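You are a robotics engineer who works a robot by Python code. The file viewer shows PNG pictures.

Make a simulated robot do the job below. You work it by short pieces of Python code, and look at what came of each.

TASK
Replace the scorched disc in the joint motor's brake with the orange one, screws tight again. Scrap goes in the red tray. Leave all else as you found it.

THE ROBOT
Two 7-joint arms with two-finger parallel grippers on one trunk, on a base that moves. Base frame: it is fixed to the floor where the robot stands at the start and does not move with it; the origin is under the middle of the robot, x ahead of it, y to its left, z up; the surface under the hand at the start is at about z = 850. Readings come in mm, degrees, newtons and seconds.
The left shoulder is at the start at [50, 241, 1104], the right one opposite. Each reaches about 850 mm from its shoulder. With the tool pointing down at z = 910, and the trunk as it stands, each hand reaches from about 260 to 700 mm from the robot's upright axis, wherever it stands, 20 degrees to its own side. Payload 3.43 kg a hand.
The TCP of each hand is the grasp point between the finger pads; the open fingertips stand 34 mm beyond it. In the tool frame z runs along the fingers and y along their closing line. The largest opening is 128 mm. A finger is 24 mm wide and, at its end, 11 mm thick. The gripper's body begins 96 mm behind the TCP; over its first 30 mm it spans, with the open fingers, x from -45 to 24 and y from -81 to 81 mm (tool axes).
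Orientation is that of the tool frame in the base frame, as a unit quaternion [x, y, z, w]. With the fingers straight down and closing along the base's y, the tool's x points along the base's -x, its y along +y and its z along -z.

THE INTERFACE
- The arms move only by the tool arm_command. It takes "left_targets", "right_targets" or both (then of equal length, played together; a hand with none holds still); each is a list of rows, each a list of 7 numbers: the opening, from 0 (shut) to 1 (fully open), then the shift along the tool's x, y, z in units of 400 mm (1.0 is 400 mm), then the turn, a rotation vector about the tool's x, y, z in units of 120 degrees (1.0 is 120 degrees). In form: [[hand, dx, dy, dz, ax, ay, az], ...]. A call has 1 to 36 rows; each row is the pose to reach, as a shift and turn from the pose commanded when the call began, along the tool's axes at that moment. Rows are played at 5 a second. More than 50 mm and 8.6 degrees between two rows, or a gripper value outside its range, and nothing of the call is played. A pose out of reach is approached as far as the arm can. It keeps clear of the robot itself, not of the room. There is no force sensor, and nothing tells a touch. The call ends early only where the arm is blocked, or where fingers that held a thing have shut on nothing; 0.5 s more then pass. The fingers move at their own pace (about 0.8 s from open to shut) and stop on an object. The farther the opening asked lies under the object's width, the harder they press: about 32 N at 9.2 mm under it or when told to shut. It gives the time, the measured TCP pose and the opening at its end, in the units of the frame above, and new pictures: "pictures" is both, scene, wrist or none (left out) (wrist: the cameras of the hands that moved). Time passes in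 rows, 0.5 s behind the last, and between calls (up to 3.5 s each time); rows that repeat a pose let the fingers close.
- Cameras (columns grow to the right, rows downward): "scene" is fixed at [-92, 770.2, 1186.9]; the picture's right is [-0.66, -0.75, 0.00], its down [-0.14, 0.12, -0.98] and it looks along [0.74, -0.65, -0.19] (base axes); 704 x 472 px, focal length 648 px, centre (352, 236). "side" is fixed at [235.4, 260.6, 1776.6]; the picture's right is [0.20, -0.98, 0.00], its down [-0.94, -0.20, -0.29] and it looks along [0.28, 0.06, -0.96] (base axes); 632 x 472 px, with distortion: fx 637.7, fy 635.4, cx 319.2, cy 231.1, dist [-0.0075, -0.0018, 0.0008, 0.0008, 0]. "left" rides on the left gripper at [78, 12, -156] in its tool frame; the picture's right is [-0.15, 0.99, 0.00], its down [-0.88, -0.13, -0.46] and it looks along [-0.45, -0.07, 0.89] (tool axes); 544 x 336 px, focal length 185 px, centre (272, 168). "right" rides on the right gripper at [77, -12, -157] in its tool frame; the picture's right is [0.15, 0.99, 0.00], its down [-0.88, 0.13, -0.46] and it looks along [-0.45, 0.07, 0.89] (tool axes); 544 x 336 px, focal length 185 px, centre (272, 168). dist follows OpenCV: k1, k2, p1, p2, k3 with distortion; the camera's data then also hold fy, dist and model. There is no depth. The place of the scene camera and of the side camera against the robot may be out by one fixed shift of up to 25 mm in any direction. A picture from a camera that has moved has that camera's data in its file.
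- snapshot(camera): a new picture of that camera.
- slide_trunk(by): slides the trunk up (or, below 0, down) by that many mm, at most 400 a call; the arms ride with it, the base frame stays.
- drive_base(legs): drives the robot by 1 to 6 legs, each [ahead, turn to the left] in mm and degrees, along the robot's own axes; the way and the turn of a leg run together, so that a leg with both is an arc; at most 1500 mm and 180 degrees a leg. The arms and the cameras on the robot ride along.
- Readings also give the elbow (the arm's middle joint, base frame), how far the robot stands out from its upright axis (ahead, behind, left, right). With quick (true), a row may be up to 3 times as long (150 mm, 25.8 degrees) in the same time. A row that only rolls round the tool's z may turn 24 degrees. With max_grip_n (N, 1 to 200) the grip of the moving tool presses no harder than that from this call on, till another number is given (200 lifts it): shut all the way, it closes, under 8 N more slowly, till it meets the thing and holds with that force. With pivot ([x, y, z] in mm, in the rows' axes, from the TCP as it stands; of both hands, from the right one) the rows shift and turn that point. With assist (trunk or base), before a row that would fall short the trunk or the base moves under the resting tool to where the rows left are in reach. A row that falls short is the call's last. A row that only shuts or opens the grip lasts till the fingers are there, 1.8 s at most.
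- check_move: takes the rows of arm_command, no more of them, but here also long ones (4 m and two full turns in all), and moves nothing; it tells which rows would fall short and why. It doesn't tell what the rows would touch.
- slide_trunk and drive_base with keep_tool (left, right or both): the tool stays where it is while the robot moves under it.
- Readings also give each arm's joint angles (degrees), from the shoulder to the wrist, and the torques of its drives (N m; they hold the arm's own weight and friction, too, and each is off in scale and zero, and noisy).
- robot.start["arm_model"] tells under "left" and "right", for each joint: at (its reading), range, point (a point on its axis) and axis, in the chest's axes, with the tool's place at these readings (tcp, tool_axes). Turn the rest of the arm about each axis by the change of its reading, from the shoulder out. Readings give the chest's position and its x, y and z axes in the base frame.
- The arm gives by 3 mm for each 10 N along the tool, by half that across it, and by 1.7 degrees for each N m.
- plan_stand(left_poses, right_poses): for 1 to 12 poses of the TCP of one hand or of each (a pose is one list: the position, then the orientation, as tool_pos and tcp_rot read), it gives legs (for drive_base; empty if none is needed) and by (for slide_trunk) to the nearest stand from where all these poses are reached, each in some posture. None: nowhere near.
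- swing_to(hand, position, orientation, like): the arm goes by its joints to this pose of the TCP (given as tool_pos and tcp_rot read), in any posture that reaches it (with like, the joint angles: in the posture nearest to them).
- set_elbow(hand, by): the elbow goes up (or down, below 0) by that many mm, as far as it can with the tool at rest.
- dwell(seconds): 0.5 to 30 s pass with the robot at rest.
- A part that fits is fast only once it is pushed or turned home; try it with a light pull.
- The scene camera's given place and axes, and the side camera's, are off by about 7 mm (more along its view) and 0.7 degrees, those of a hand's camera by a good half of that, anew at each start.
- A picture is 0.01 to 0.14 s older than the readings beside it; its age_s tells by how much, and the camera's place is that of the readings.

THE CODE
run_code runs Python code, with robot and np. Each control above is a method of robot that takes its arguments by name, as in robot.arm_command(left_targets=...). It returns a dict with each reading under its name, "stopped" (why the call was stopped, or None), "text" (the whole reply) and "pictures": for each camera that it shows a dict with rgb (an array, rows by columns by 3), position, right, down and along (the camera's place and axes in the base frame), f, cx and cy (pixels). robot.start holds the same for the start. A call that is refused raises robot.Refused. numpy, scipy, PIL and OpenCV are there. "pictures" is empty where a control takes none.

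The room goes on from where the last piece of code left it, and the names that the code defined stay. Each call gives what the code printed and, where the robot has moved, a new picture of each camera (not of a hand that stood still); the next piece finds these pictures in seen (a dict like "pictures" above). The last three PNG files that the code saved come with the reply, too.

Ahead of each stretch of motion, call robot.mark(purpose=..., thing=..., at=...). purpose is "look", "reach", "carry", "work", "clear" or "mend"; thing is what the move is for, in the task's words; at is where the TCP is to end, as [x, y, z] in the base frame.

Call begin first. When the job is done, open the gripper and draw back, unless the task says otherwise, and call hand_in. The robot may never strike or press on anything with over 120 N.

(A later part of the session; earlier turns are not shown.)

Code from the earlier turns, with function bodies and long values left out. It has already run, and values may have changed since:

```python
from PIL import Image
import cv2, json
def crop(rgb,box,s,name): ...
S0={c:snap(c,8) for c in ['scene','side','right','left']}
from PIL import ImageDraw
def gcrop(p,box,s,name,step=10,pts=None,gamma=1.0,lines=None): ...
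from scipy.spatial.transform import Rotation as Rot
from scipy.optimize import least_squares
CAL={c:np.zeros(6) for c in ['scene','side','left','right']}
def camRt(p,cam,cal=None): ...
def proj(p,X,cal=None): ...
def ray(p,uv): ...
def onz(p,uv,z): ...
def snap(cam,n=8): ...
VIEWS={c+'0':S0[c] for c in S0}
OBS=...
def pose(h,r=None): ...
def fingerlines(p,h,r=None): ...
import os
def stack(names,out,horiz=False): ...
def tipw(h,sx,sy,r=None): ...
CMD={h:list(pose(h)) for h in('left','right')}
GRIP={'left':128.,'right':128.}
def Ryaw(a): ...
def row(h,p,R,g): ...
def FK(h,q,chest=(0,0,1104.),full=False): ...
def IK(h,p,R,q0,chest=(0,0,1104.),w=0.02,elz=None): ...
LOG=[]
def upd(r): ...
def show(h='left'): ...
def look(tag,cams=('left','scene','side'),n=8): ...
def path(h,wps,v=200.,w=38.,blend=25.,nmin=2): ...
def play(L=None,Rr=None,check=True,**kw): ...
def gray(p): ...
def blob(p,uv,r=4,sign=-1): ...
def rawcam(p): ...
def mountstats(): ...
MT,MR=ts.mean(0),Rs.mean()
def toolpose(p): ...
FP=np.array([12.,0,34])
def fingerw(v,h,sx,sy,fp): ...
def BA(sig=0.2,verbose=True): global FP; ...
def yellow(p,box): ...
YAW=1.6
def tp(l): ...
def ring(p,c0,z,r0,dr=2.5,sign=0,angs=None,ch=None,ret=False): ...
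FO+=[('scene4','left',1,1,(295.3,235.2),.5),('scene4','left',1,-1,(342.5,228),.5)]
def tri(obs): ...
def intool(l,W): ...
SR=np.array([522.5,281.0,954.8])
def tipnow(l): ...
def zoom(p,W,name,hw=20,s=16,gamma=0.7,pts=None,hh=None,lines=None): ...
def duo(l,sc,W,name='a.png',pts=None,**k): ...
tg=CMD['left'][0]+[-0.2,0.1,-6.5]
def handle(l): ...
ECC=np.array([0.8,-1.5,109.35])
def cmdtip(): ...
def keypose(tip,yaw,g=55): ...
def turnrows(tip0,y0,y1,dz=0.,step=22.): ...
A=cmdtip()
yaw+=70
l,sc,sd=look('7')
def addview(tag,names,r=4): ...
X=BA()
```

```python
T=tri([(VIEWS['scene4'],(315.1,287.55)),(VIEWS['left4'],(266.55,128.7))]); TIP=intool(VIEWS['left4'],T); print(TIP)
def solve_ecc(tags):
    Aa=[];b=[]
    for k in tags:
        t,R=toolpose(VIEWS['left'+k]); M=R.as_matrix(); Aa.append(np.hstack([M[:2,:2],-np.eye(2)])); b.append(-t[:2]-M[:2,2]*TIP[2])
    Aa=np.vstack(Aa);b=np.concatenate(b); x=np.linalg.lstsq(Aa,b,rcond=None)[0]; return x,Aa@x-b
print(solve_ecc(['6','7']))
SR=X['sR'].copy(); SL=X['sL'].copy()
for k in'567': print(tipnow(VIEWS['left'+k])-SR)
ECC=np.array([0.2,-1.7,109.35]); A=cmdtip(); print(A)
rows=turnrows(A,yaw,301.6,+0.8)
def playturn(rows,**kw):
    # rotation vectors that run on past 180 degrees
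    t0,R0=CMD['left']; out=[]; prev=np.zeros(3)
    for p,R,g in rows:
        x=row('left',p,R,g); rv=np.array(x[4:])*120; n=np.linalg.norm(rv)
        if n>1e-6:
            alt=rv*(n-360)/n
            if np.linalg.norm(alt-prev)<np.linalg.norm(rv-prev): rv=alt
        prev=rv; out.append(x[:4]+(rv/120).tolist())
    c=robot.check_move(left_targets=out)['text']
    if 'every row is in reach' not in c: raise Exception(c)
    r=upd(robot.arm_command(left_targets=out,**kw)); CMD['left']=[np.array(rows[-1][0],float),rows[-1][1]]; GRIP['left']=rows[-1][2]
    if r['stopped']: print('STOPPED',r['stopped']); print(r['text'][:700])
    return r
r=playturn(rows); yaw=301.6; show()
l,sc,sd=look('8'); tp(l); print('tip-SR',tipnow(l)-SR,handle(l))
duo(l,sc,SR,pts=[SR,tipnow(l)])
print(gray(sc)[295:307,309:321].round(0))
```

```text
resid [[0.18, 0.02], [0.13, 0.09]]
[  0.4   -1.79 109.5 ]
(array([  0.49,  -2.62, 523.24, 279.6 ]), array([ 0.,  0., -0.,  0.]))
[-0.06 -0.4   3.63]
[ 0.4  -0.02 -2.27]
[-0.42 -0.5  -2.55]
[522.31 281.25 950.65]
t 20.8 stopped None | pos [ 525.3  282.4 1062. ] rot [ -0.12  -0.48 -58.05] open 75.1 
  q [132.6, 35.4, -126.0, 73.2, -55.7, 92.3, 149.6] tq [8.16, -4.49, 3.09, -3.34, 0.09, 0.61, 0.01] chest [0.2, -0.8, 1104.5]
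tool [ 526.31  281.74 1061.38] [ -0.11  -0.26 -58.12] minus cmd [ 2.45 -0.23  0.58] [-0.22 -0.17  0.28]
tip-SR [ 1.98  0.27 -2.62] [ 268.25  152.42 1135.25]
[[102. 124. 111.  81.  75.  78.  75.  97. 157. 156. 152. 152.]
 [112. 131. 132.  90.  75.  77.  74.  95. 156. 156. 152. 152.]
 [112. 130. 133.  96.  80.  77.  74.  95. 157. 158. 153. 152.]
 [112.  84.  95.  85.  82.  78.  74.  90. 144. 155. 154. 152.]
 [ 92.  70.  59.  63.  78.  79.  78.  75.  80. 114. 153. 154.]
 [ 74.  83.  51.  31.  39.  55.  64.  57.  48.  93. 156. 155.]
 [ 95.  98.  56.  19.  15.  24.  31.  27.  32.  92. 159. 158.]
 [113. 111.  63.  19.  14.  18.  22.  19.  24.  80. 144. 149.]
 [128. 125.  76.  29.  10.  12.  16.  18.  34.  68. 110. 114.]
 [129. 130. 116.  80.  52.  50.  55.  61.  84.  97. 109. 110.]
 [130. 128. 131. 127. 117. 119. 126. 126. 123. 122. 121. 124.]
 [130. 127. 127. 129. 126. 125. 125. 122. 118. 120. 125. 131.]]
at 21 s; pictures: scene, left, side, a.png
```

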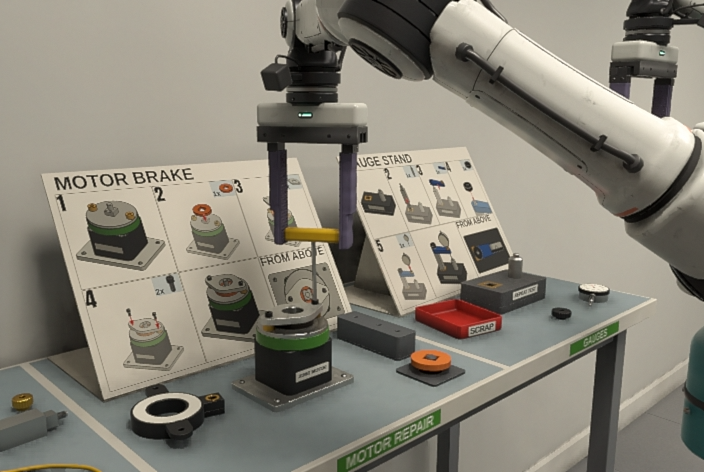

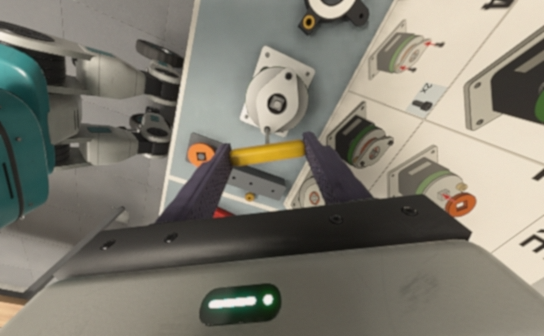

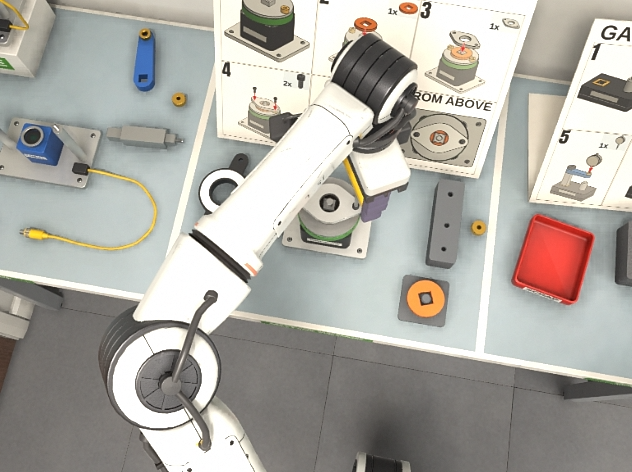

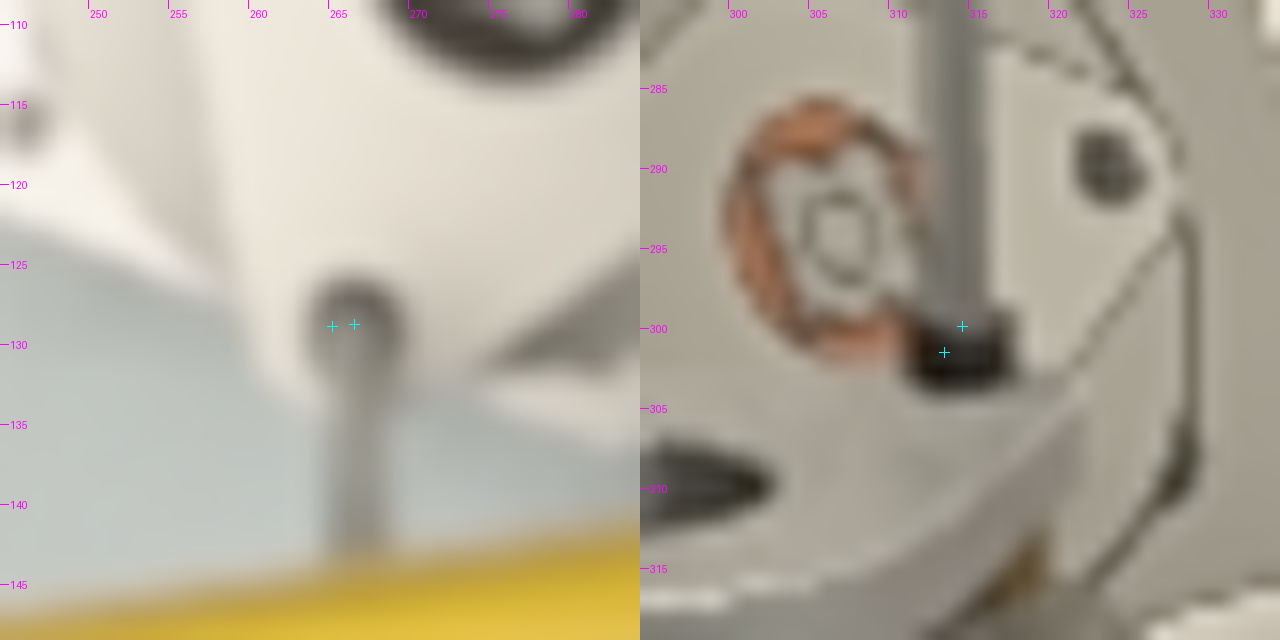

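```python
print([e['chest axes'] for e in LOG[-3:]]); print([e['right_tool_pos'] for e in LOG[-4:]])
s0=S0['side']
OBS['side0'].update(ri=blob(s0,(254.1,204.3),3),kn2=blob(s0,(179,99),3))
print(OBS['side0']['ri'],OBS['side0']['kn2'])
X['ri']=tri([(s0,OBS['side0']['ri']),(VIEWS['left4'],(348,106)),(VIEWS['left8'],(308.5,22))]); print(X['ri'])
def pw(p,W,hw=7,s=10,pts=None):
    u,v=proj(p,W)
    if not(hw<u<p['rgb'].shape[1]-hw and hw<v<p['rgb'].shape[0]-hw): return Image.new('RGB',(2*hw*s,2*hw*s))
    zoom(p,W,'t.png',hw=hw,s=s,pts=[W]); im=Image.open('t.png').copy(); os.remove('t.png'); return im
def sheet(views,names,name='a.png'):
    o=Image.new('RGB',(140*len(names),140*len(views)))
    for i,v in enumerate(views):
        for j,n in enumerate(names):
            im=pw(VIEWS[v],X[n]); ImageDraw.Draw(im).text((40,125),v+' '+n,fill=(255,0,0)); o.paste(im,(140*j,140*i))
    o.save(name)
sheet(['side0']+['left%d'%i for i in range(1,9)],['hA','hB','kh','knob','bFR','bFL','bBR','bBL','ri','sL'])
```

```text
[[[1.0, 0.0, -0.0001], [0.0, 1.0, -0.0001], [0.0001, 0.0001, 1.0]], [[1.0, 0.0, 0.0], [0.0, 1.0, 0.0003], [0.0, -0.0003, 1.0]], [[1.0, 0.0, -0.0001], [0.0, 1.0, 0.0002], [0.0001, -0.0002, 1.0]]]
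[[350.0, -222.5, 1151.4], [350.1, -222.5, 1151.3], [350.0, -222.8, 1151.2], [350.0, -222.7, 1151.4]]
(252.8, 203.07) (177.96, 98.01)
  resid [[0.48, 0.7], [0.07, 0.58], [0.15, -0.7]]
[526.97 435.46 860.98]
at 21 s; pictures: a.png
```

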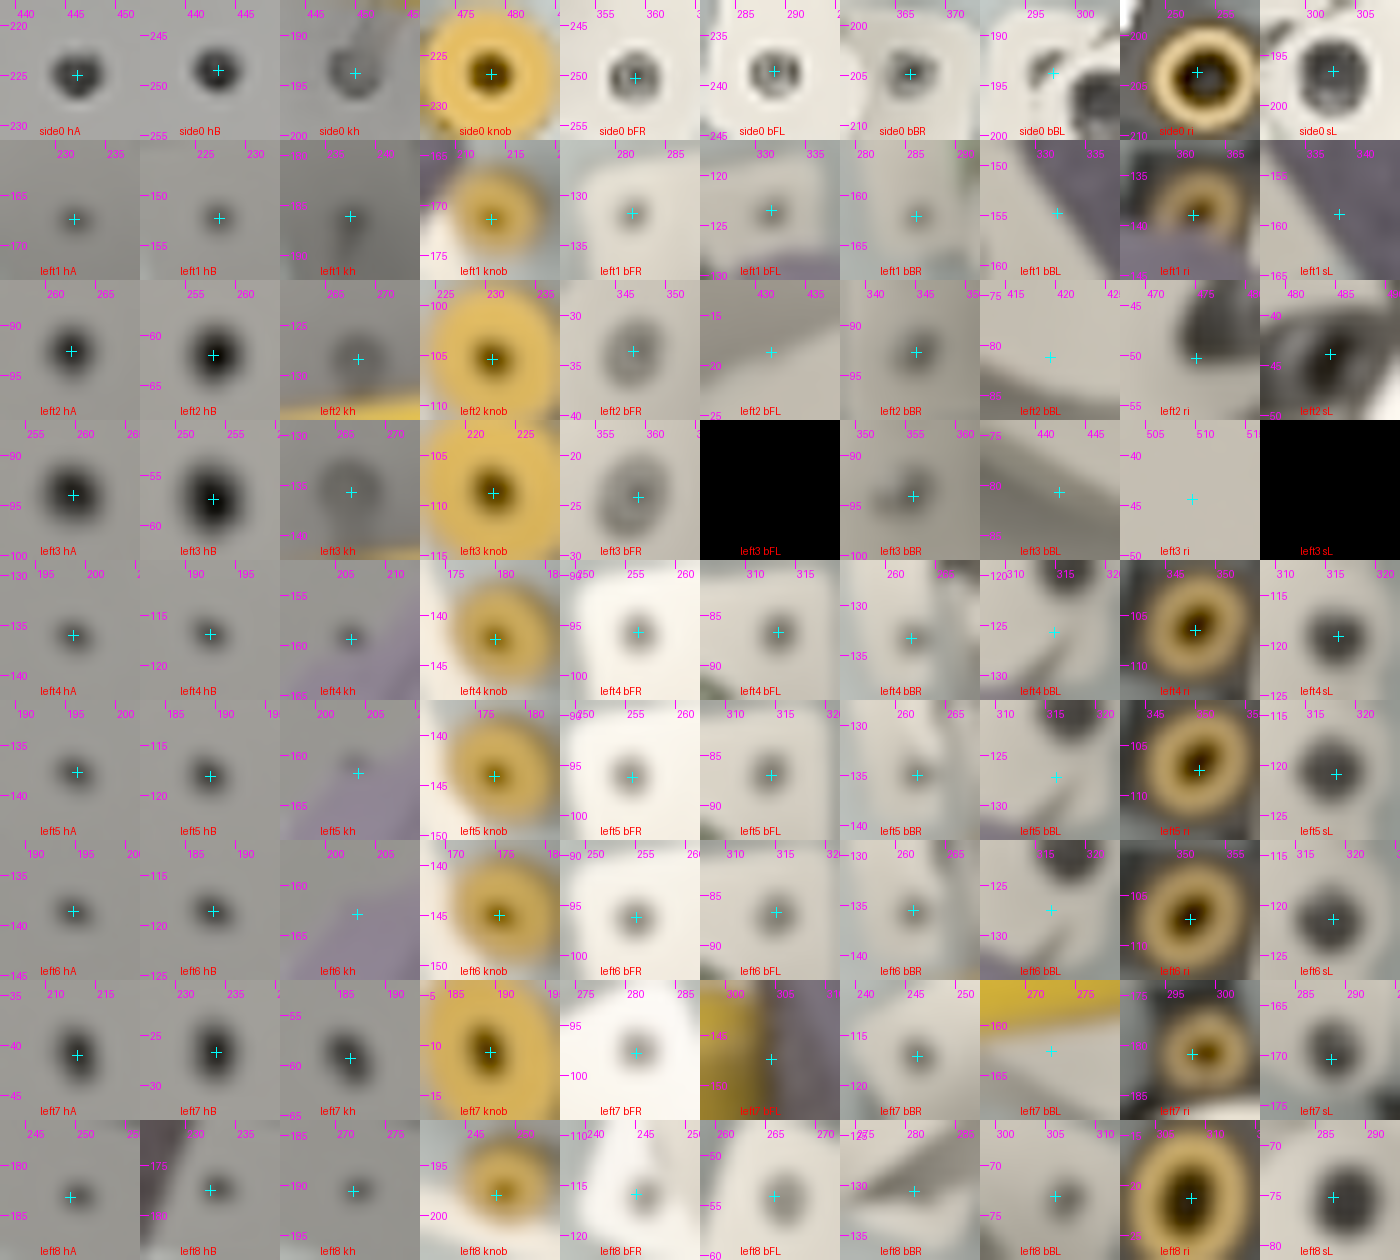

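```python
def camRt(p,cam,cal=None):
    c=(CAL if cal is None else cal)[cam]
    if '_R' not in p:
        R=np.stack([p['right'],p['down'],p['along']],1); U,_,Vt=np.linalg.svd(R); p['_R']=U@Vt
    R=p['_R']; pos=np.array(p['position'])
    R2,t2=R@cv2.Rodrigues(np.radians(c[3:6]))[0], pos+R@c[:3]
    e=p.get('err')
    if e is not None:
        E=cv2.Rodrigues(np.radians(e[3:]))[0]; o=pos+R@MT; R2,t2=E@R2,o+e[:3]+E@(t2-o)
    return R2,t2
def toolpose(p):
    c,Rc=rawcam(p); e=p.get('err',np.zeros(6)); return c+Rc.apply(MT)+e[:3],Rot.from_rotvec(np.radians(e[3:]))*Rc*MR
OBS['side0'].pop('kn2'); OBS['side0']['ri']=(254.0,204.4)
X['sLm']=X['sL']-[0,0,2.6]; OBS['side0']['sLm']=tuple(proj(s0,ring(s0,X['sL'],952,5.2,sign=1)[0]))
OBS['left4'].pop('sL')
for k in'45678': addview(k,['ri','sLm'],3)
addview('8',['hA','hB','kh','knob','bFR','bFL','bBL'],3)
for k in'45678':
    p=VIEWS['left'+k]; OBS['left'+k]['sLm']=blob(p,OBS['left'+k]['sLm'],5)
    if k!='7': OBS['left'+k]['pc']=tuple(proj(p,ring(p,X['pc'],X['pc'][2],13.3,sign=1)[0]))
for v in['left2','left3']: OBS[v].pop('bBR')
ESIG=np.array([.6,.6,.6,.1,.1,.1])
def BA(sig=0.15,verbose=True):
    global FP,MT
    from collections import Counter
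    cnt=Counter(n for v in OBS for n in OBS[v]); names=[n for n in cnt if cnt[n]>1]
    cams=list(CAL); hv=[v for v in OBS if VIEWS[v]['cam'] in('left','right')]
    for n in names:
        if n not in X: X[n]=tri([(VIEWS[v],OBS[v][n]) for v in OBS if n in OBS[v]])
    pri={'scene':[14]*3+[.6]*3,'side':[14]*3+[.6]*3,'left':[3,3,6]+[.35]*3,'right':[3,3,6]+[.35]*3}
    k0=27+6*len(hv)
    def un(x): return {c:x[6*i:6*i+6] for i,c in enumerate(cams)},dict(zip(names,x[k0:].reshape(-1,3)))
    def f(x):
        cal,Xx=un(x); r=[cal[c]/pri[c] for c in cams]+[(x[24:27]-[12,0,34])/[1,1.5,.7]]
        for i,v in enumerate(hv): VIEWS[v]['err']=x[27+6*i:33+6*i].copy(); r.append(VIEWS[v]['err']/ESIG)
        for v in OBS:
            ns=[n for n in OBS[v] if n in Xx]
            r.append(((proj(VIEWS[v],np.array([Xx[n] for n in ns]),cal)-np.array([OBS[v][n] for n in ns]))/sig).ravel())
        for v,h,sx,sy,uv,sg in FO: r.append((proj(VIEWS[v],fingerw(v,h,sx,sy,x[24:27]),cal)-uv)/sg)
        return np.concatenate(r)
    s=least_squares(f,np.concatenate([CAL[c] for c in cams]+[FP]+[VIEWS[v].get('err',np.zeros(6)) for v in hv]+[X[n] for n in names]),loss='soft_l1',f_scale=2,max_nfev=15)
    f(s.x); cal,Xx=un(s.x); sd=np.sqrt(np.diag(np.linalg.inv(s.jac.T@s.jac))); scal,sX=un(sd); FP=s.x[24:27]
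    CAL.update(cal); X.update(Xx)
    if verbose:
        for c in cams: print(c,cal[c],scal[c])
        print('FP',FP,sd[24:27])
        for n in names: print(n,X[n],sX[n])
        for v in OBS:
            e={n:proj(VIEWS[v],X[n])-OBS[v][n] for n in OBS[v] if n in Xx}
            w=max(e,key=lambda n:np.linalg.norm(e[n])); print(v,'rms %.2f'%np.sqrt(np.mean(np.square(list(e.values())))),'worst',w,e[w],VIEWS[v].get('err'))
        print('FO',[ (v,(proj(VIEWS[v],fingerw(v,h,sx,sy,FP))-uv).round(1).tolist()) for v,h,sx,sy,uv,sg in FO])
    return X
ts,Rs=mountstats(); print(ts.std(0)); MT,MR=ts.mean(0),Rs.mean(); print(MT)
X=BA()
T=tri([(VIEWS['scene4'],(315.1,287.55)),(VIEWS['left4'],(266.55,128.7))]); TIP=intool(VIEWS['left4'],T); print(TIP)
print(solve_ecc('678')); SR=X['sR'].copy(); SL=X['sL'].copy()
for k in'12345678': print(k,tipnow(VIEWS['left'+k])-SR,end=' '); tp(VIEWS['left'+k])
```

```text
{'ri': [-0.09, 0.5], 'sLm': [-0.33, 2.14]}
{'ri': [0.13, 0.74], 'sLm': [0.12, 0.17]}
{'ri': [-0.03, 0.28], 'sLm': [14.52, -13.98]}
{'ri': [-1.37, 0.17], 'sLm': [0.12, -0.04]}
{'ri': [0.26, -0.28], 'sLm': [-1.64, -0.36]}
{'hA': [-0.85, 0.1], 'hB': [-0.8, 0.17], 'kh': [-0.56, 0.15], 'knob': [1.2, -0.3], 'bFR': [-0.85, -0.32], 'bFL': [-0.72, -0.49], 'bBL': [-1.17, -0.27]}
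[0.64 0.59 0.59]
[  1.07  -1.17 175.81]
scene [ -1.96  -9.74 -23.08  -0.46   0.65  -0.1 ] [1.42 1.55 1.46 0.1  0.1  0.1 ]
side [-12.43  -2.4  -12.45  -0.01   0.05   0.31] [1.83 1.85 1.51 0.12 0.12 0.09]
left [ 4.91  4.61  7.58  0.12  0.3  -0.17] [0.39 0.49 0.78 0.09 0.09 0.09]
right [-0.31 -1.39  3.09  0.01  0.02 -0.  ] [0.94 1.04 1.45 0.14 0.13 0.11]
FP [11.88  1.08 34.  ] [0.18 0.21 0.69]
sL [520.92 354.15 955.2 ] [0.4  0.39 0.85]
sR [522.68 280.59 955.09] [0.35 0.32 0.83]
pc [521.92 317.39 949.57] [0.36 0.33 0.84]
bFL [483.73 370.2  858.24] [0.45 0.43 0.92]
bFR [486.88 262.62 858.18] [0.39 0.36 0.88]
bBR [560.53 264.48 859.03] [0.58 0.38 1.56]
bBL [557.68 372.23 858.22] [0.51 0.45 0.96]
kh [593.43 144.57 885.28] [0.46 0.41 0.92]
hA [543.51 143.16 885.14] [0.39 0.35 0.87]
hB [506.72 142.28 885.33] [0.38 0.34 0.85]
dc [431.46 155.31 871.45] [0.41 0.39 0.85]
knob [557.07  91.87 865.65] [0.45 0.45 1.05]
hc [593.61 144.53 942.41] [0.42 0.36 0.89]
ri [524.42 433.48 866.97] [0.53 0.58 1.33]
sLm [521.69 354.03 951.63] [0.44 0.4  1.16]
side0 rms 0.11 worst sLm [ 0.28 -0.22] None
scene0 rms 0.13 worst bBL [-0.3  -0.04] None
right0 rms 0.17 worst hc [-0.2  -0.35] [ 0.09 -0.25 -0.19 -0.03  0.01 -0.04]
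left0 rms 0.18 worst dc [0.03 0.39] [ 0.17  0.1  -0.14 -0.04  0.03  0.05]
left1 rms 0.18 worst hc [0.31 0.36] [-0.16 -0.18 -0.33  0.01 -0.    0.05]
left2 rms 0.07 worst sR [0.01 0.18] [ 0.35 -0.29  0.43  0.04  0.02 -0.04]
right2 rms 0.15 worst sR [0.31 0.1 ] [-0.12  0.23  0.14  0.03 -0.01  0.04]
left3 rms 0.07 worst hB [ 0.1  -0.07] [ 0.48 -0.02  0.37 -0.01 -0.02 -0.01]
left4 rms 2.81 worst sLm [11.04 -2.17] [-0.43  0.34 -0.01 -0.05 -0.05  0.03]
left7 rms 0.11 worst sLm [-0.25 -0.06] [ 0.68  0.05 -0.32  0.06  0.02 -0.2 ]
left6 rms 4.84 worst sLm [ 13.69 -15.28] [-0.5   0.46 -0.07 -0.05 -0.01  0.09]
left5 rms 0.11 worst sLm [-0.28  0.12] [ 0.36  0.14  0.01  0.04  0.03 -0.06]
left8 rms 0.42 worst knob [ 1.77 -0.27] [-1.45 -0.45  0.08  0.04  0.04  0.05]
FO [('scene0', [-0.3, -0.3]), ('scene0', [-0.1, -0.1]), ('scene0', [0.5, 0.2]), ('scene0', [0.4, 0.0]), ('side0', [-0.3, 0.5]), ('right0', [0.1, 0.3]), ('right0', [0.1, 0.2]), ('right0', [0.4, -0.1]), ('right0', [-0.1, -0.0]), ('left0', [-0.4, -0.1]), ('left0', [-0.1, -0.3]), ('left0', [0.2, 0.2]), ('left0', [-0.1, -0.1]), ('scene1', [-0.6, -0.4]), ('scene1', [-0.7, -0.3]), ('scene1', [-0.3, 0.3]), ('side1', [0.3, 0.2]), ('scene2', [-0.2, -0.7]), ('scene2', [-0.3, 0.1]), ('scene2', [-0.0, 0.2]), ('left2', [-0.1, -0.4]), ('left2', [0.0, -0.4]), ('left2', [0.4, -0.3]), ('left2', [-0.3, -0.7]), ('scene4', [-0.0, 0.4]), ('scene4', [-0.3, -0.3])]
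  resid [[0.17, 0.02], [0.13, 0.09]]
[  0.69  -1.79 109.2 ]
(array([  0.17,  -2.21, 523.23, 280.28]), array([-0.19,  0.28,  0.17, -0.06,  0.02, -0.21]))
1 [-83.14 -41.65  36.06] tool [ 439.9   240.54 1100.36] [ 0.1  -0.17  0.21] minus cmd [-0.1   0.54  0.36] [ 0.1  -0.17  0.21]
2 [  68.3  -138.08  -59.31] tool [ 591.7   144.4  1004.98] [-0.04  0.04  1.33] minus cmd [-1.33 -0.61 -0.02] [-0.04  0.04 -0.27]
3 [  70.7  -136.45 -102.14] tool [594.36 145.64 962.15] [0.16 0.17 1.41] minus cmd [ 0.36  0.34 -0.85] [ 0.16  0.18 -0.19]
4 [-0.97 -0.49 16.59] tool [ 522.52  281.89 1080.88] [0.01 0.09 1.46] minus cmd [0.24 0.63 0.88] [ 0.01  0.09 -0.14]
5 [ 0.12 -0.16  3.72] tool [ 523.74  282.11 1068.01] [0.07 0.16 1.45] minus cmd [ 0.86 -0.05  0.01] [ 0.07  0.16 -0.15]
6 [-0.17  0.37 -2.26] tool [ 523.07  282.8  1062.03] [-0.02 -0.04  1.47] minus cmd [0.39 0.54 0.53] [-0.02 -0.04 -0.13]
7 [ 0.16 -0.73 -2.79] tool [ 520.91  281.28 1061.49] [-0.24 -0.13 71.74] minus cmd [ 0.16 -0.69  1.49] [-0.11 -0.23  0.14]
8 [ 0.65  0.14 -2.45] tool [ 524.73  281.49 1061.84] [ -0.06  -0.34 -58.04] minus cmd [ 0.88 -0.47  1.04] [-0.21 -0.25  0.36]
at 21 s; pictures: none, as the robot has not moved
```

```python
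def blob(p,uv,r=4,sign=-1):
    g=gray(p); u,v=uv
    x0,y0=int(round(u)),int(round(v)); a=cv2.GaussianBlur(g,(0,0),0.8)[y0-2:y0+3,x0-2:x0+3]*sign; j,i=np.unravel_index(a.argmax(),a.shape); u,v=x0+i-2.,y0+j-2.
    for it in range(2):
        x0,y0=int(round(u)),int(round(v)); yy,xx=np.mgrid[y0-r:y0+r+1,x0-r:x0+r+1]; a=g[yy,xx]; m=((xx-u)**2+(yy-v)**2)<=(r+.3)**2
        def f(x):
            dx,dy=xx-x[0],yy-x[1]; e=(dx/x[2])**2+(dy/x[3])**2+x[8]*dx*dy/x[2]/x[3]
            return (x[4]+x[6]*dx+x[7]*dy+sign*x[5]*np.exp(-.5*np.abs(e)**1.3)-a)[m]
        s=least_squares(f,[u,v,r/2.3,r/2.3,np.percentile(a,80),40,0,0,0],bounds=([u-1.2,v-1.2,.6,.6,0,3,-20,-20,-1],[u+1.2,v+1.2,r,r,400,400,20,20,1])); u,v=s.x[:2]
    blob.q=(s.x[5],np.std(s.fun))
    return (round(float(u),2),round(float(v),2))
for k in'46': p=VIEWS['left'+k]; OBS['left'+k]['sLm']=blob(p,proj(p,X['sLm']),5)
OBS['left8'].pop('knob'); X=BA(verbose=False)
T=tri([(VIEWS['scene4'],(315.1,287.55)),(VIEWS['left4'],(266.55,128.7))]); TIP=intool(VIEWS['left4'],T); print(TIP); SR=X['sR'].copy(); SL=X['sL'].copy(); print(SR,SL,X['pc'],X['sLm'])
def fixpose(l,names=('hA','hB','kh','knob','bFR','bFL','bBR','bBL','ri'),usepc=True,v=True):
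    l['err']=np.zeros(6); P=[];U=[];N=[]
    for n in names:
        uv=proj(l,X[n])
        if not(10<uv[0]<534 and 10<uv[1]<215): continue
        d=np.linalg.norm(X[n]-l['position']); b=blob(l,uv,3 if d>300 else 5)
        if blob.q[0]>18 and blob.q[1]<0.07*blob.q[0] and np.linalg.norm(uv-b)<2.2: P.append(X[n]);U.append(b);N.append(n)
    if usepc:
        c,r0,e=ring(l,X['pc'],X['pc'][2],13.3,sign=1)
        if e<.3 and abs(r0-13.3)<.6: P+=[X['pc']]*3;U+=[proj(l,c)]*3;N.append('pc')
    if not P: print('no landmarks'); return
    def f(e):
        l['err']=e; return np.concatenate([e/ESIG,((proj(l,np.array(P))-np.array(U))/.15).ravel()])
    s=least_squares(f,np.zeros(6),loss='soft_l1',f_scale=1.5); l['err']=s.x
    if v: print('fix',N,s.x,'rms %.2f'%(np.std(s.fun[6:])*.15))
NV=[8]
def see(n=6,cams=('left','scene','side'),**k):
    global l,sc,sd
    NV[0]+=1; o=look(str(NV[0]),cams,n); l,sc=o[:2]
    if len(o)>2: sd=o[2]
    print('view',NV[0]); fixpose(l,**k); tp(l)
A0=cmdtip(); ECC=np.array([0.4,-1.9,109.35]); A1=cmdtip()
AXR=np.array([522.2,280.5])
up=np.array([*AXR,958.6])
robot.mark(purpose='work',thing='right screw: reset the key for the next stroke',at=keypose(up,-1)[0].tolist())
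rows=[keypose(A1+[0,0,2.5],yaw),keypose([*A1[:2],958.6],yaw)]+turnrows(up,yaw,-0.4,step=23)
r=playturn(rows); yaw=-0.4; show(); see(); print('tip-SR',tipnow(l)-SR,handle(l))
duo(l,sc,SR,pts=[SR,tipnow(l)])
print(gray(sc)[293:307,309:321].round(0))
```

```text
resid [[0.22, 0.03], [0.17, 0.12]]
[  0.64  -1.73 109.13]
[522.68 280.64 955.06] [520.9  354.24 955.21] [521.91 317.41 949.58] [521.4  354.44 952.06]
t 24.7 stopped None | pos [ 522.5  281.8 1068.8] rot [-0.11  0.   -0.34] open 75.1 
  q [116.1, 40.4, -95.4, 73.0, -74.0, 106.7, -146.3] tq [9.81, -2.38, 4.45, -1.34, -0.03, -0.05, 0.07] chest [0.0, -0.7, 1104.7]
view 9
fix ['hA', 'hB', 'knob', 'bFR', 'bFL', 'bBR', 'ri', 'pc'] [ 0.16  0.07 -0.2   0.01  0.05 -0.07] rms 0.06
tool [ 522.17  283.03 1068.2 ] [-0.18  0.06 -0.26] minus cmd [-0.44  0.63  0.25] [-0.18  0.06  0.14]
tip-SR [-1.26  0.32  4.01] [ 266.86  152.37 1276.74]
[[ 98. 123.  97.  80.  78.  79.  70.  84. 131. 151. 149. 148.]
 [101. 122.  91.  67.  78.  82.  70.  82. 129. 151. 150. 148.]
 [ 99. 121. 108.  76.  78.  79.  70.  82. 126. 152. 150. 148.]
 [109. 128. 127.  88.  79.  78.  73.  83. 122. 151. 150. 148.]
 [109. 127. 129.  97.  83.  83.  77.  86. 133. 152. 150. 148.]
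 [108.  81.  93.  84.  76.  85.  69.  87. 141. 153. 151. 148.]
 [ 89.  68.  65.  62.  44.  46.  42.  46.  81. 115. 150. 149.]
 [ 73.  81.  53.  39.  51.  70.  79.  68.  59.  93. 151. 151.]
 [ 93.  97.  56.  22.  25.  35.  41.  35.  37.  91. 154. 154.]
 [114. 114.  64.  19.  12.  17.  21.  20.  25.  80. 140. 145.]
 [133. 130.  79.  32.  11.  11.  15.  19.  36.  71. 110. 113.]
 [134. 135. 120.  86.  54.  51.  56.  62.  85.  98. 107. 109.]
 [133. 132. 134. 130. 119. 122. 129. 129. 126. 124. 122. 126.]
 [133. 130. 130. 132. 129. 129. 128. 125. 121. 122. 128. 135.]]
at 25 s; pictures: scene, left, side, a.png
```

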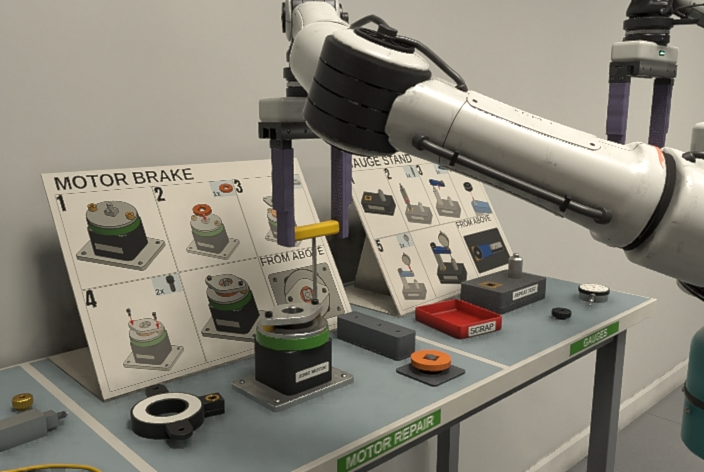

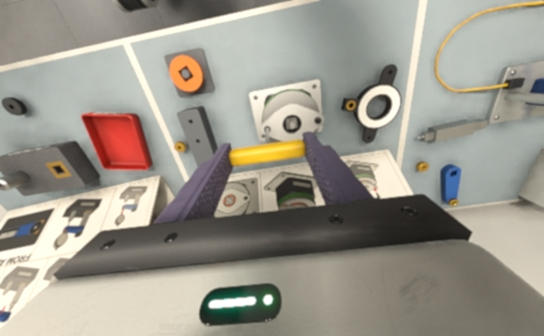

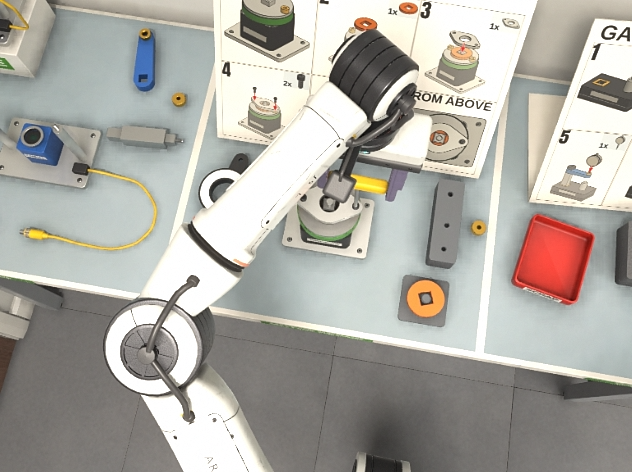

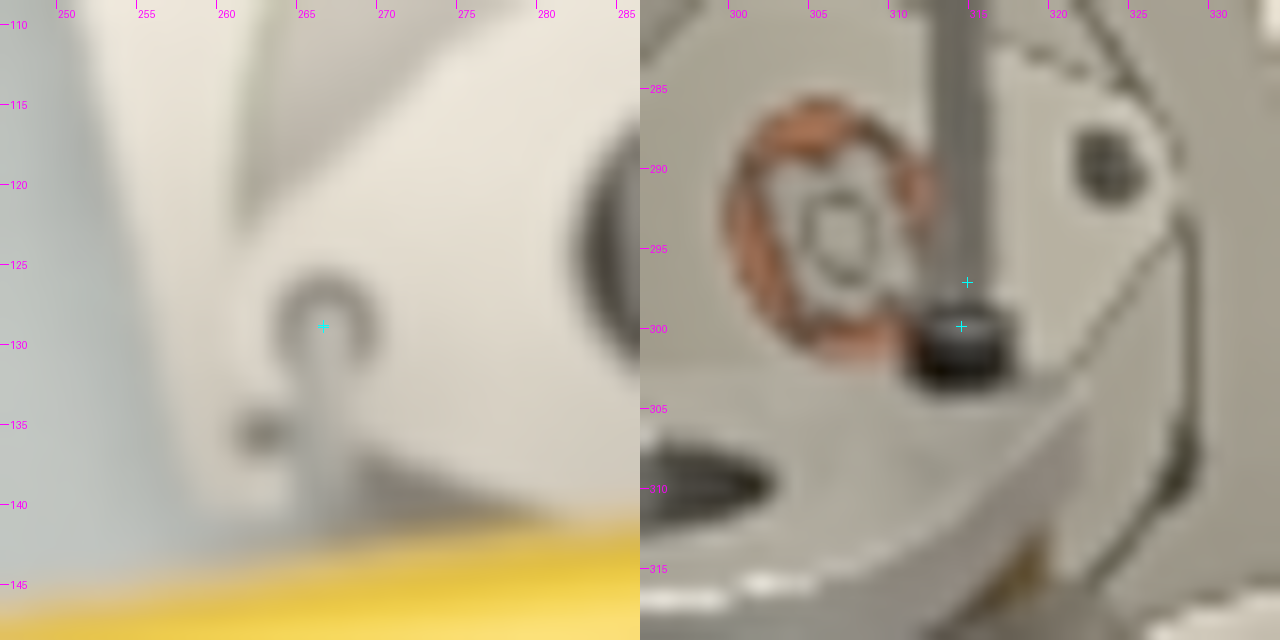

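```python
def lin(a): return (np.clip(a,0,255)/255.)**2.2
def handle_scene(sc,l):
    t,R=toolpose(l); c=proj(sc,t+R.apply([0.3,0,20.2])); u,v=c.round().astype(int)
    a=sc['f32'][v-14:v+15,u+3:u+9]; y=((a[...,0]+a[...,1])/2-a[...,2])/(a.sum(2)/3+20); y=y.mean(1); y=np.clip((y-.3)/(.35),0,1)
    return (y*np.arange(v-14,v+15)).sum()/y.sum()-c[1]
def shaft_scene(sc,l,bg,v0,v1):
    t,R=toolpose(l); a,b=proj(sc,t+R.apply([0.3,0,20.2])),proj(sc,tipnow(l)); out=[]
    for v in range(v0,v1):
        u=a[0]+(b[0]-a[0])*(v-a[1])/(b[1]-a[1]); i=int(round(u)); us=np.arange(i-4,i+5)
        f,g0=gray(sc)[v,us],gray(bg)[v,us]; k=(f[[0,-1]].sum()/g0[[0,-1]].sum()); g0=g0*k; m=f[3:6].mean()
        if g0.min()<m+35: continue
        al=np.clip((g0-f)/(g0-m),0,1); al[al<.08]=0; out.append(((al*us).sum()/al.sum()-u,al.sum()))
    return np.mean(out,0) if out else None,len(out)
for k in'4569': print(k,handle_scene(VIEWS['scene'+k],VIEWS['left'+k]),shaft_scene(VIEWS['scene'+k],VIEWS['left'+k],S0['scene'],278,287),shaft_scene(VIEWS['scene'+k],VIEWS['left'+k],S0['scene'],243,262),VIEWS['left'+k]['st']['left_tool_pos'],VIEWS['left'+k]['cmd'][0])
```

```text
4 -0.6725396697753467 (array([-0.07,  3.63]), 5) (array([-0.04,  4.02]), 9) [523.1, 282.4, 1081.4] [ 522.28  281.26 1080.  ]
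5 -0.5782007699705218 (array([-0.03,  4.  ]), 5) (array([-0.09,  4.14]), 10) [523.5, 282.3, 1067.8] [ 522.88  282.16 1068.  ]
6 -0.5821180006239786 (array([-0.02,  3.98]), 5) (array([-0.06,  4.11]), 11) [522.5, 282.6, 1061.9] [ 522.68  282.26 1061.5 ]
9 -0.3906059772393462 (array([-0.25,  3.91]), 4) (array([0.08, 3.87]), 11) [522.5, 281.8, 1068.8] [ 522.61  282.4  1067.95]
at 25 s; pictures: none, as the robot has not moved
```

```python
AXR=np.array([523.0,280.3]); zt=951.5
robot.mark(purpose='work',thing='right screw: seat the key',at=keypose([*AXR,zt],yaw)[0].tolist())
rows=[keypose([*AXR,956.8],yaw),keypose([*AXR,953.8],yaw),keypose([*AXR,zt],yaw)]
r=playturn(rows); show(); see(); print('tip-SR',tipnow(l)-SR,handle(l),handle_scene(sc,l))
duo(l,sc,SR,pts=[SR,tipnow(l)])
```

```text
t 25.6 stopped None | pos [ 523.7  282.4 1063. ] rot [-0.11 -0.11 -0.11] open 75.1 
  q [115.5, 40.5, -95.5, 73.4, -74.3, 106.0, -146.0] tq [8.9, -2.87, 4.02, -1.18, 0.04, -0.1, 0.07] chest [0.0, -0.6, 1104.7]
view 10
fix ['hA', 'hB', 'knob', 'bFR', 'bFL', 'bBR', 'ri', 'pc'] [-0.33  0.13 -1.37 -0.02  0.02  0.05] rms 0.11
tool [ 523.33  282.39 1062.61] [-0.03 -0.06 -0.05] minus cmd [-0.08  0.2   1.76] [-0.03 -0.06  0.35]
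tip-SR [ 0.12 -0.04 -1.58] [ 266.9   152.36 1277.74] -0.1332732253660538
at 26 s; pictures: scene, left, side, a.png
```

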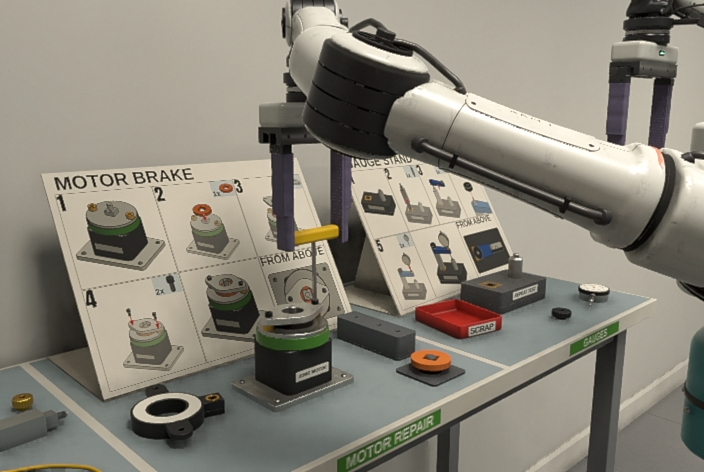

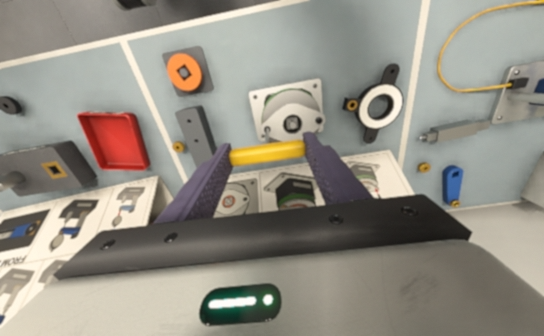

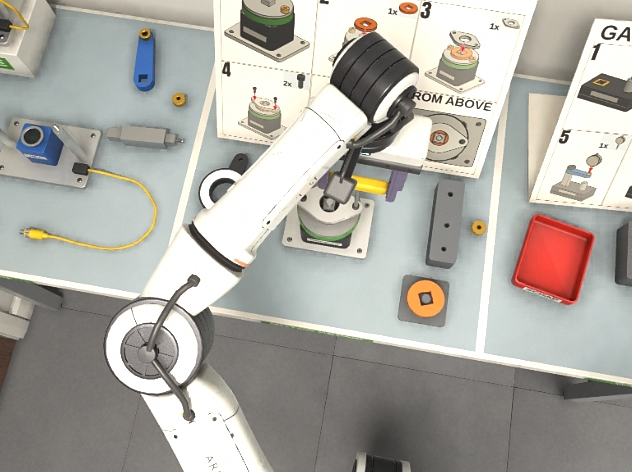

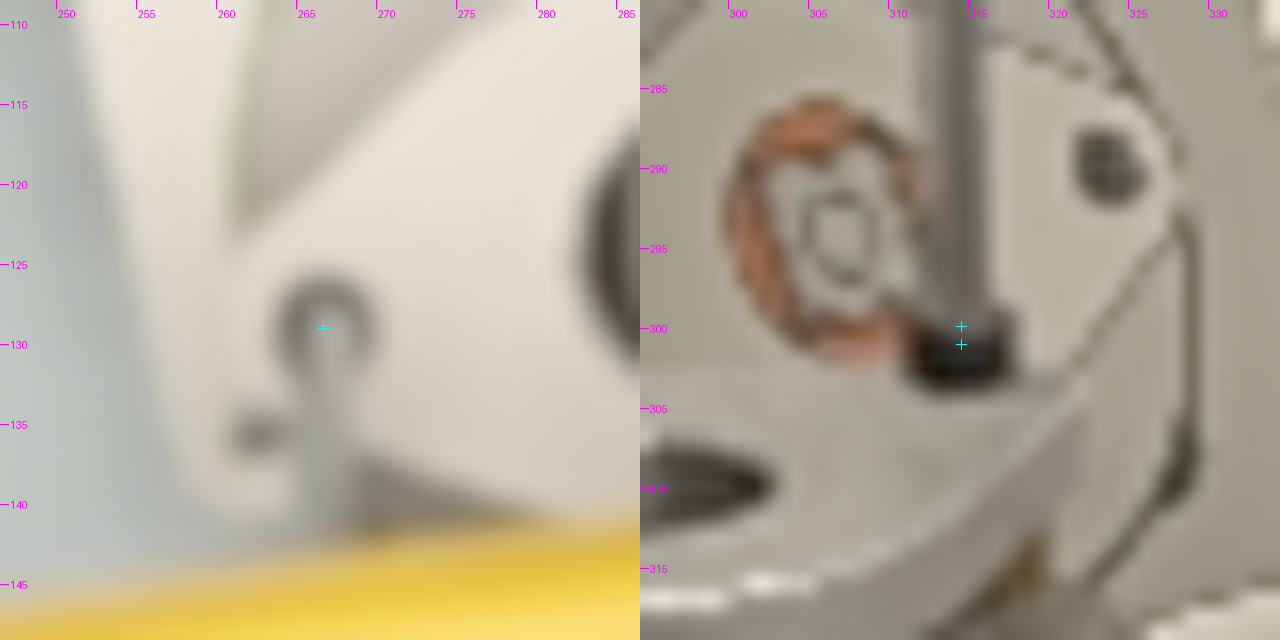

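```python
robot.mark(purpose='work',thing='right screw: unscrew with the key',at=CMD['left'][0].tolist())
def stroke(ax0,ax1,z0,z1,y0,y1,step=23):
    n=max(2,int(np.ceil(abs(y1-y0)/step+1))); w=np.ones(n); w[0]=w[-1]=.5; k=np.cumsum(w)/w.sum()
    a0,a1=np.array([*ax0,z0]),np.array([*ax1,z1])
    return [keypose(a0+(a1-a0)*a,y0+(y1-y0)*a) for a in k]
AXR1=np.array([522.2,280.8])
r=playturn(stroke(AXR,AXR1,zt,zt+.6,yaw,301.6)); yaw=301.6; zt+=.6; show(); see(); print('tip-SR',tipnow(l)-SR,handle(l),handle_scene(sc,l),handle_scene(VIEWS['scene8'],VIEWS['left8']))
duo(l,sc,SR,pts=[SR,tipnow(l)])
print(gray(sc)[295:307,309:321].round(0))
```

```text
t 29.0 stopped None | pos [ 524.2  280.4 1062.6] rot [  0.48  -0.48 -58.31] open 75.1 
  q [132.1, 35.7, -124.6, 73.7, -56.9, 92.9, 150.3] tq [8.03, -4.58, 3.19, -3.42, 0.28, 0.63, 0.07] chest [0.1, -0.8, 1104.2]
view 11
fix ['hA', 'hB', 'kh', 'knob', 'bFR', 'bFL', 'bBL', 'ri', 'pc'] [-0.71 -1.19  0.16  0.   -0.07  0.08] rms 0.11
tool [ 523.73  280.62 1062.46] [  0.52  -0.44 -58.26] minus cmd [-0.3  -0.83  1.01] [ 0.23 -0.61  0.14]
tip-SR [ 0.39  0.05 -1.75] [ 268.29  152.4  1139.07] 0.39623126496044847 0.5536986176702214
[[101. 124. 109.  78.  73.  78.  75.  97. 155. 155. 151. 151.]
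 [111. 130. 130.  92.  83.  80.  75.  96. 157. 157. 152. 150.]
 [111. 129. 132.  96.  84.  80.  78.  93. 145. 155. 154. 151.]
 [112.  81.  74.  67.  79.  82.  84.  81.  85. 125. 153. 152.]
 [ 91.  69.  41.  37.  57.  69.  81.  66.  46.  97. 154. 153.]
 [ 74.  84.  51.  25.  27.  34.  40.  31.  33.  93. 156. 154.]
 [ 95.  97.  57.  25.  22.  23.  26.  22.  32.  93. 157. 156.]
 [113. 111.  67.  25.  21.  25.  28.  23.  30.  83. 142. 148.]
 [128. 126.  96.  44.  16.  18.  20.  19.  43.  91. 118. 122.]
 [129. 132. 128.  88.  52.  47.  49.  59.  84. 117. 119. 120.]
 [129. 128. 132. 128. 117. 116. 118. 127. 125. 126. 124. 129.]
 [130. 127. 127. 130. 127. 126. 125. 125. 121. 123. 128. 133.]]
at 29 s; pictures: scene, left, side, a.png
```

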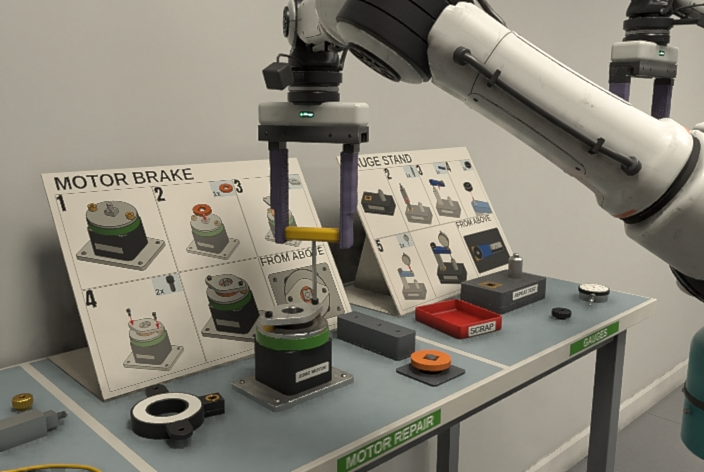

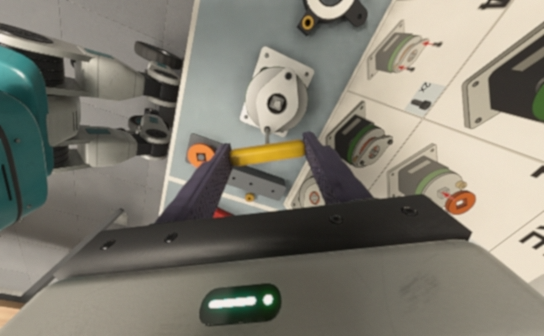

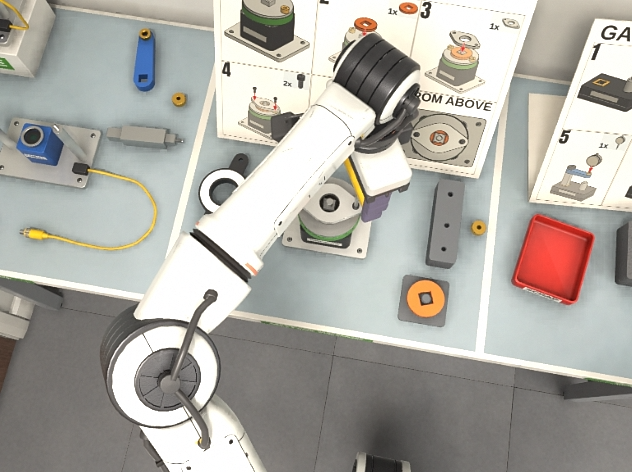

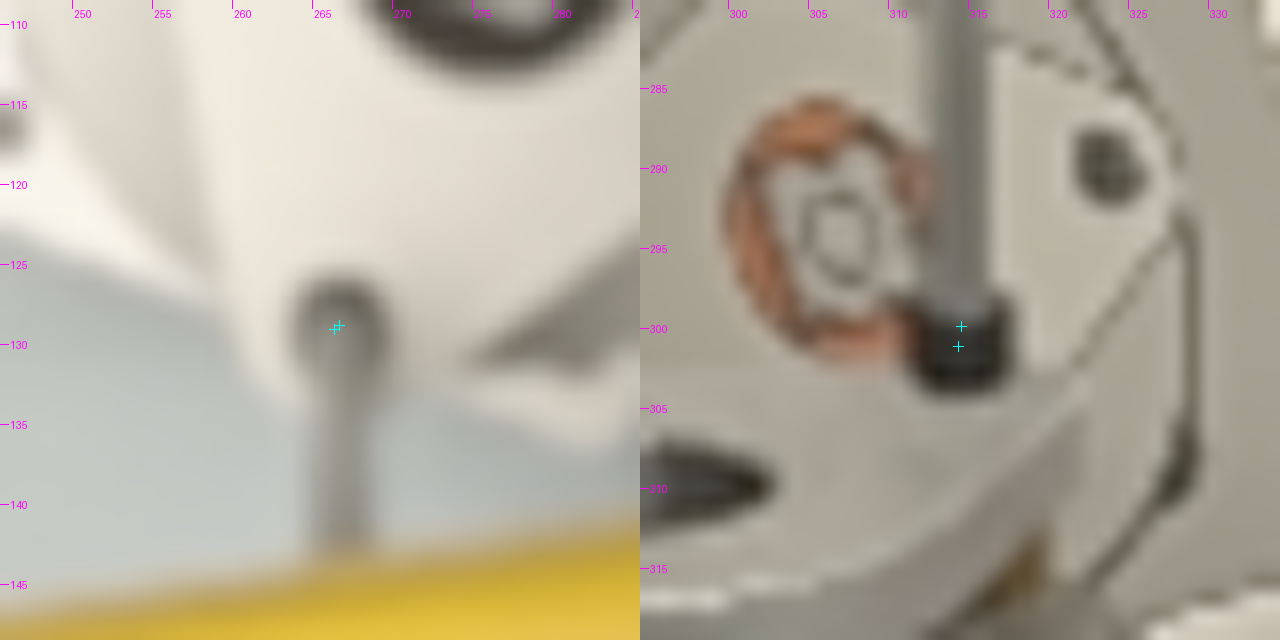

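```python
def rise(sc,which):
    g=gray(sc)
    if which=='R':
        vs=np.arange(286,306); a=1-g[vs,318]/g[vs,319:321].mean(1); a=np.clip(a/np.sort(a)[-3],0,1); a[a<.12]=0
    else:
        vs=np.arange(298,318); a=1-g[vs,272]/np.where(vs<310,gray(S0['scene'])[vs,272]*g[298:310,274].mean()/gray(S0['scene'])[298:310,274].mean(),g[vs,273]); a=np.clip(a/np.sort(a)[-3],0,1); a[a<.12]=0
    return (a*vs).sum()/a.sum()
R0={w:rise(S0['scene'],w) for w in'RL'}
def risemm(sc,w): return round((R0[w]-rise(sc,w))*(1.27 if w=='R' else 1.2),2)
print([risemm(VIEWS['scene%d'%k],'R') for k in range(1,12)])
gcrop(S0['scene'],(150,266,190,300),20,'t1.png',step=5,gamma=.7); gcrop(S0['side'],(282,63,322,97),20,'t2.png',step=5); stack(['t1.png','t2.png'],'a.png',True)
gcrop(S0['scene'],(115,300,175,350),14,'t1.png',step=5,gamma=.7); gcrop(S0['side'],(238,78,298,128),14,'t2.png',step=5); stack(['t1.png','t2.png'],'b.png',True)
gcrop(S0['scene'],(72,192,172,275),12,'c.png',gamma=.8)
```

```text
[np.float64(-0.26), np.float64(-0.16), np.float64(0.0), np.float64(-0.02), np.float64(0.03), np.float64(-0.08), np.float64(0.07), np.float64(0.58), np.float64(0.6), np.float64(0.65), np.float64(1.48)]
at 29 s; pictures: a.png, b.png, c.png
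```

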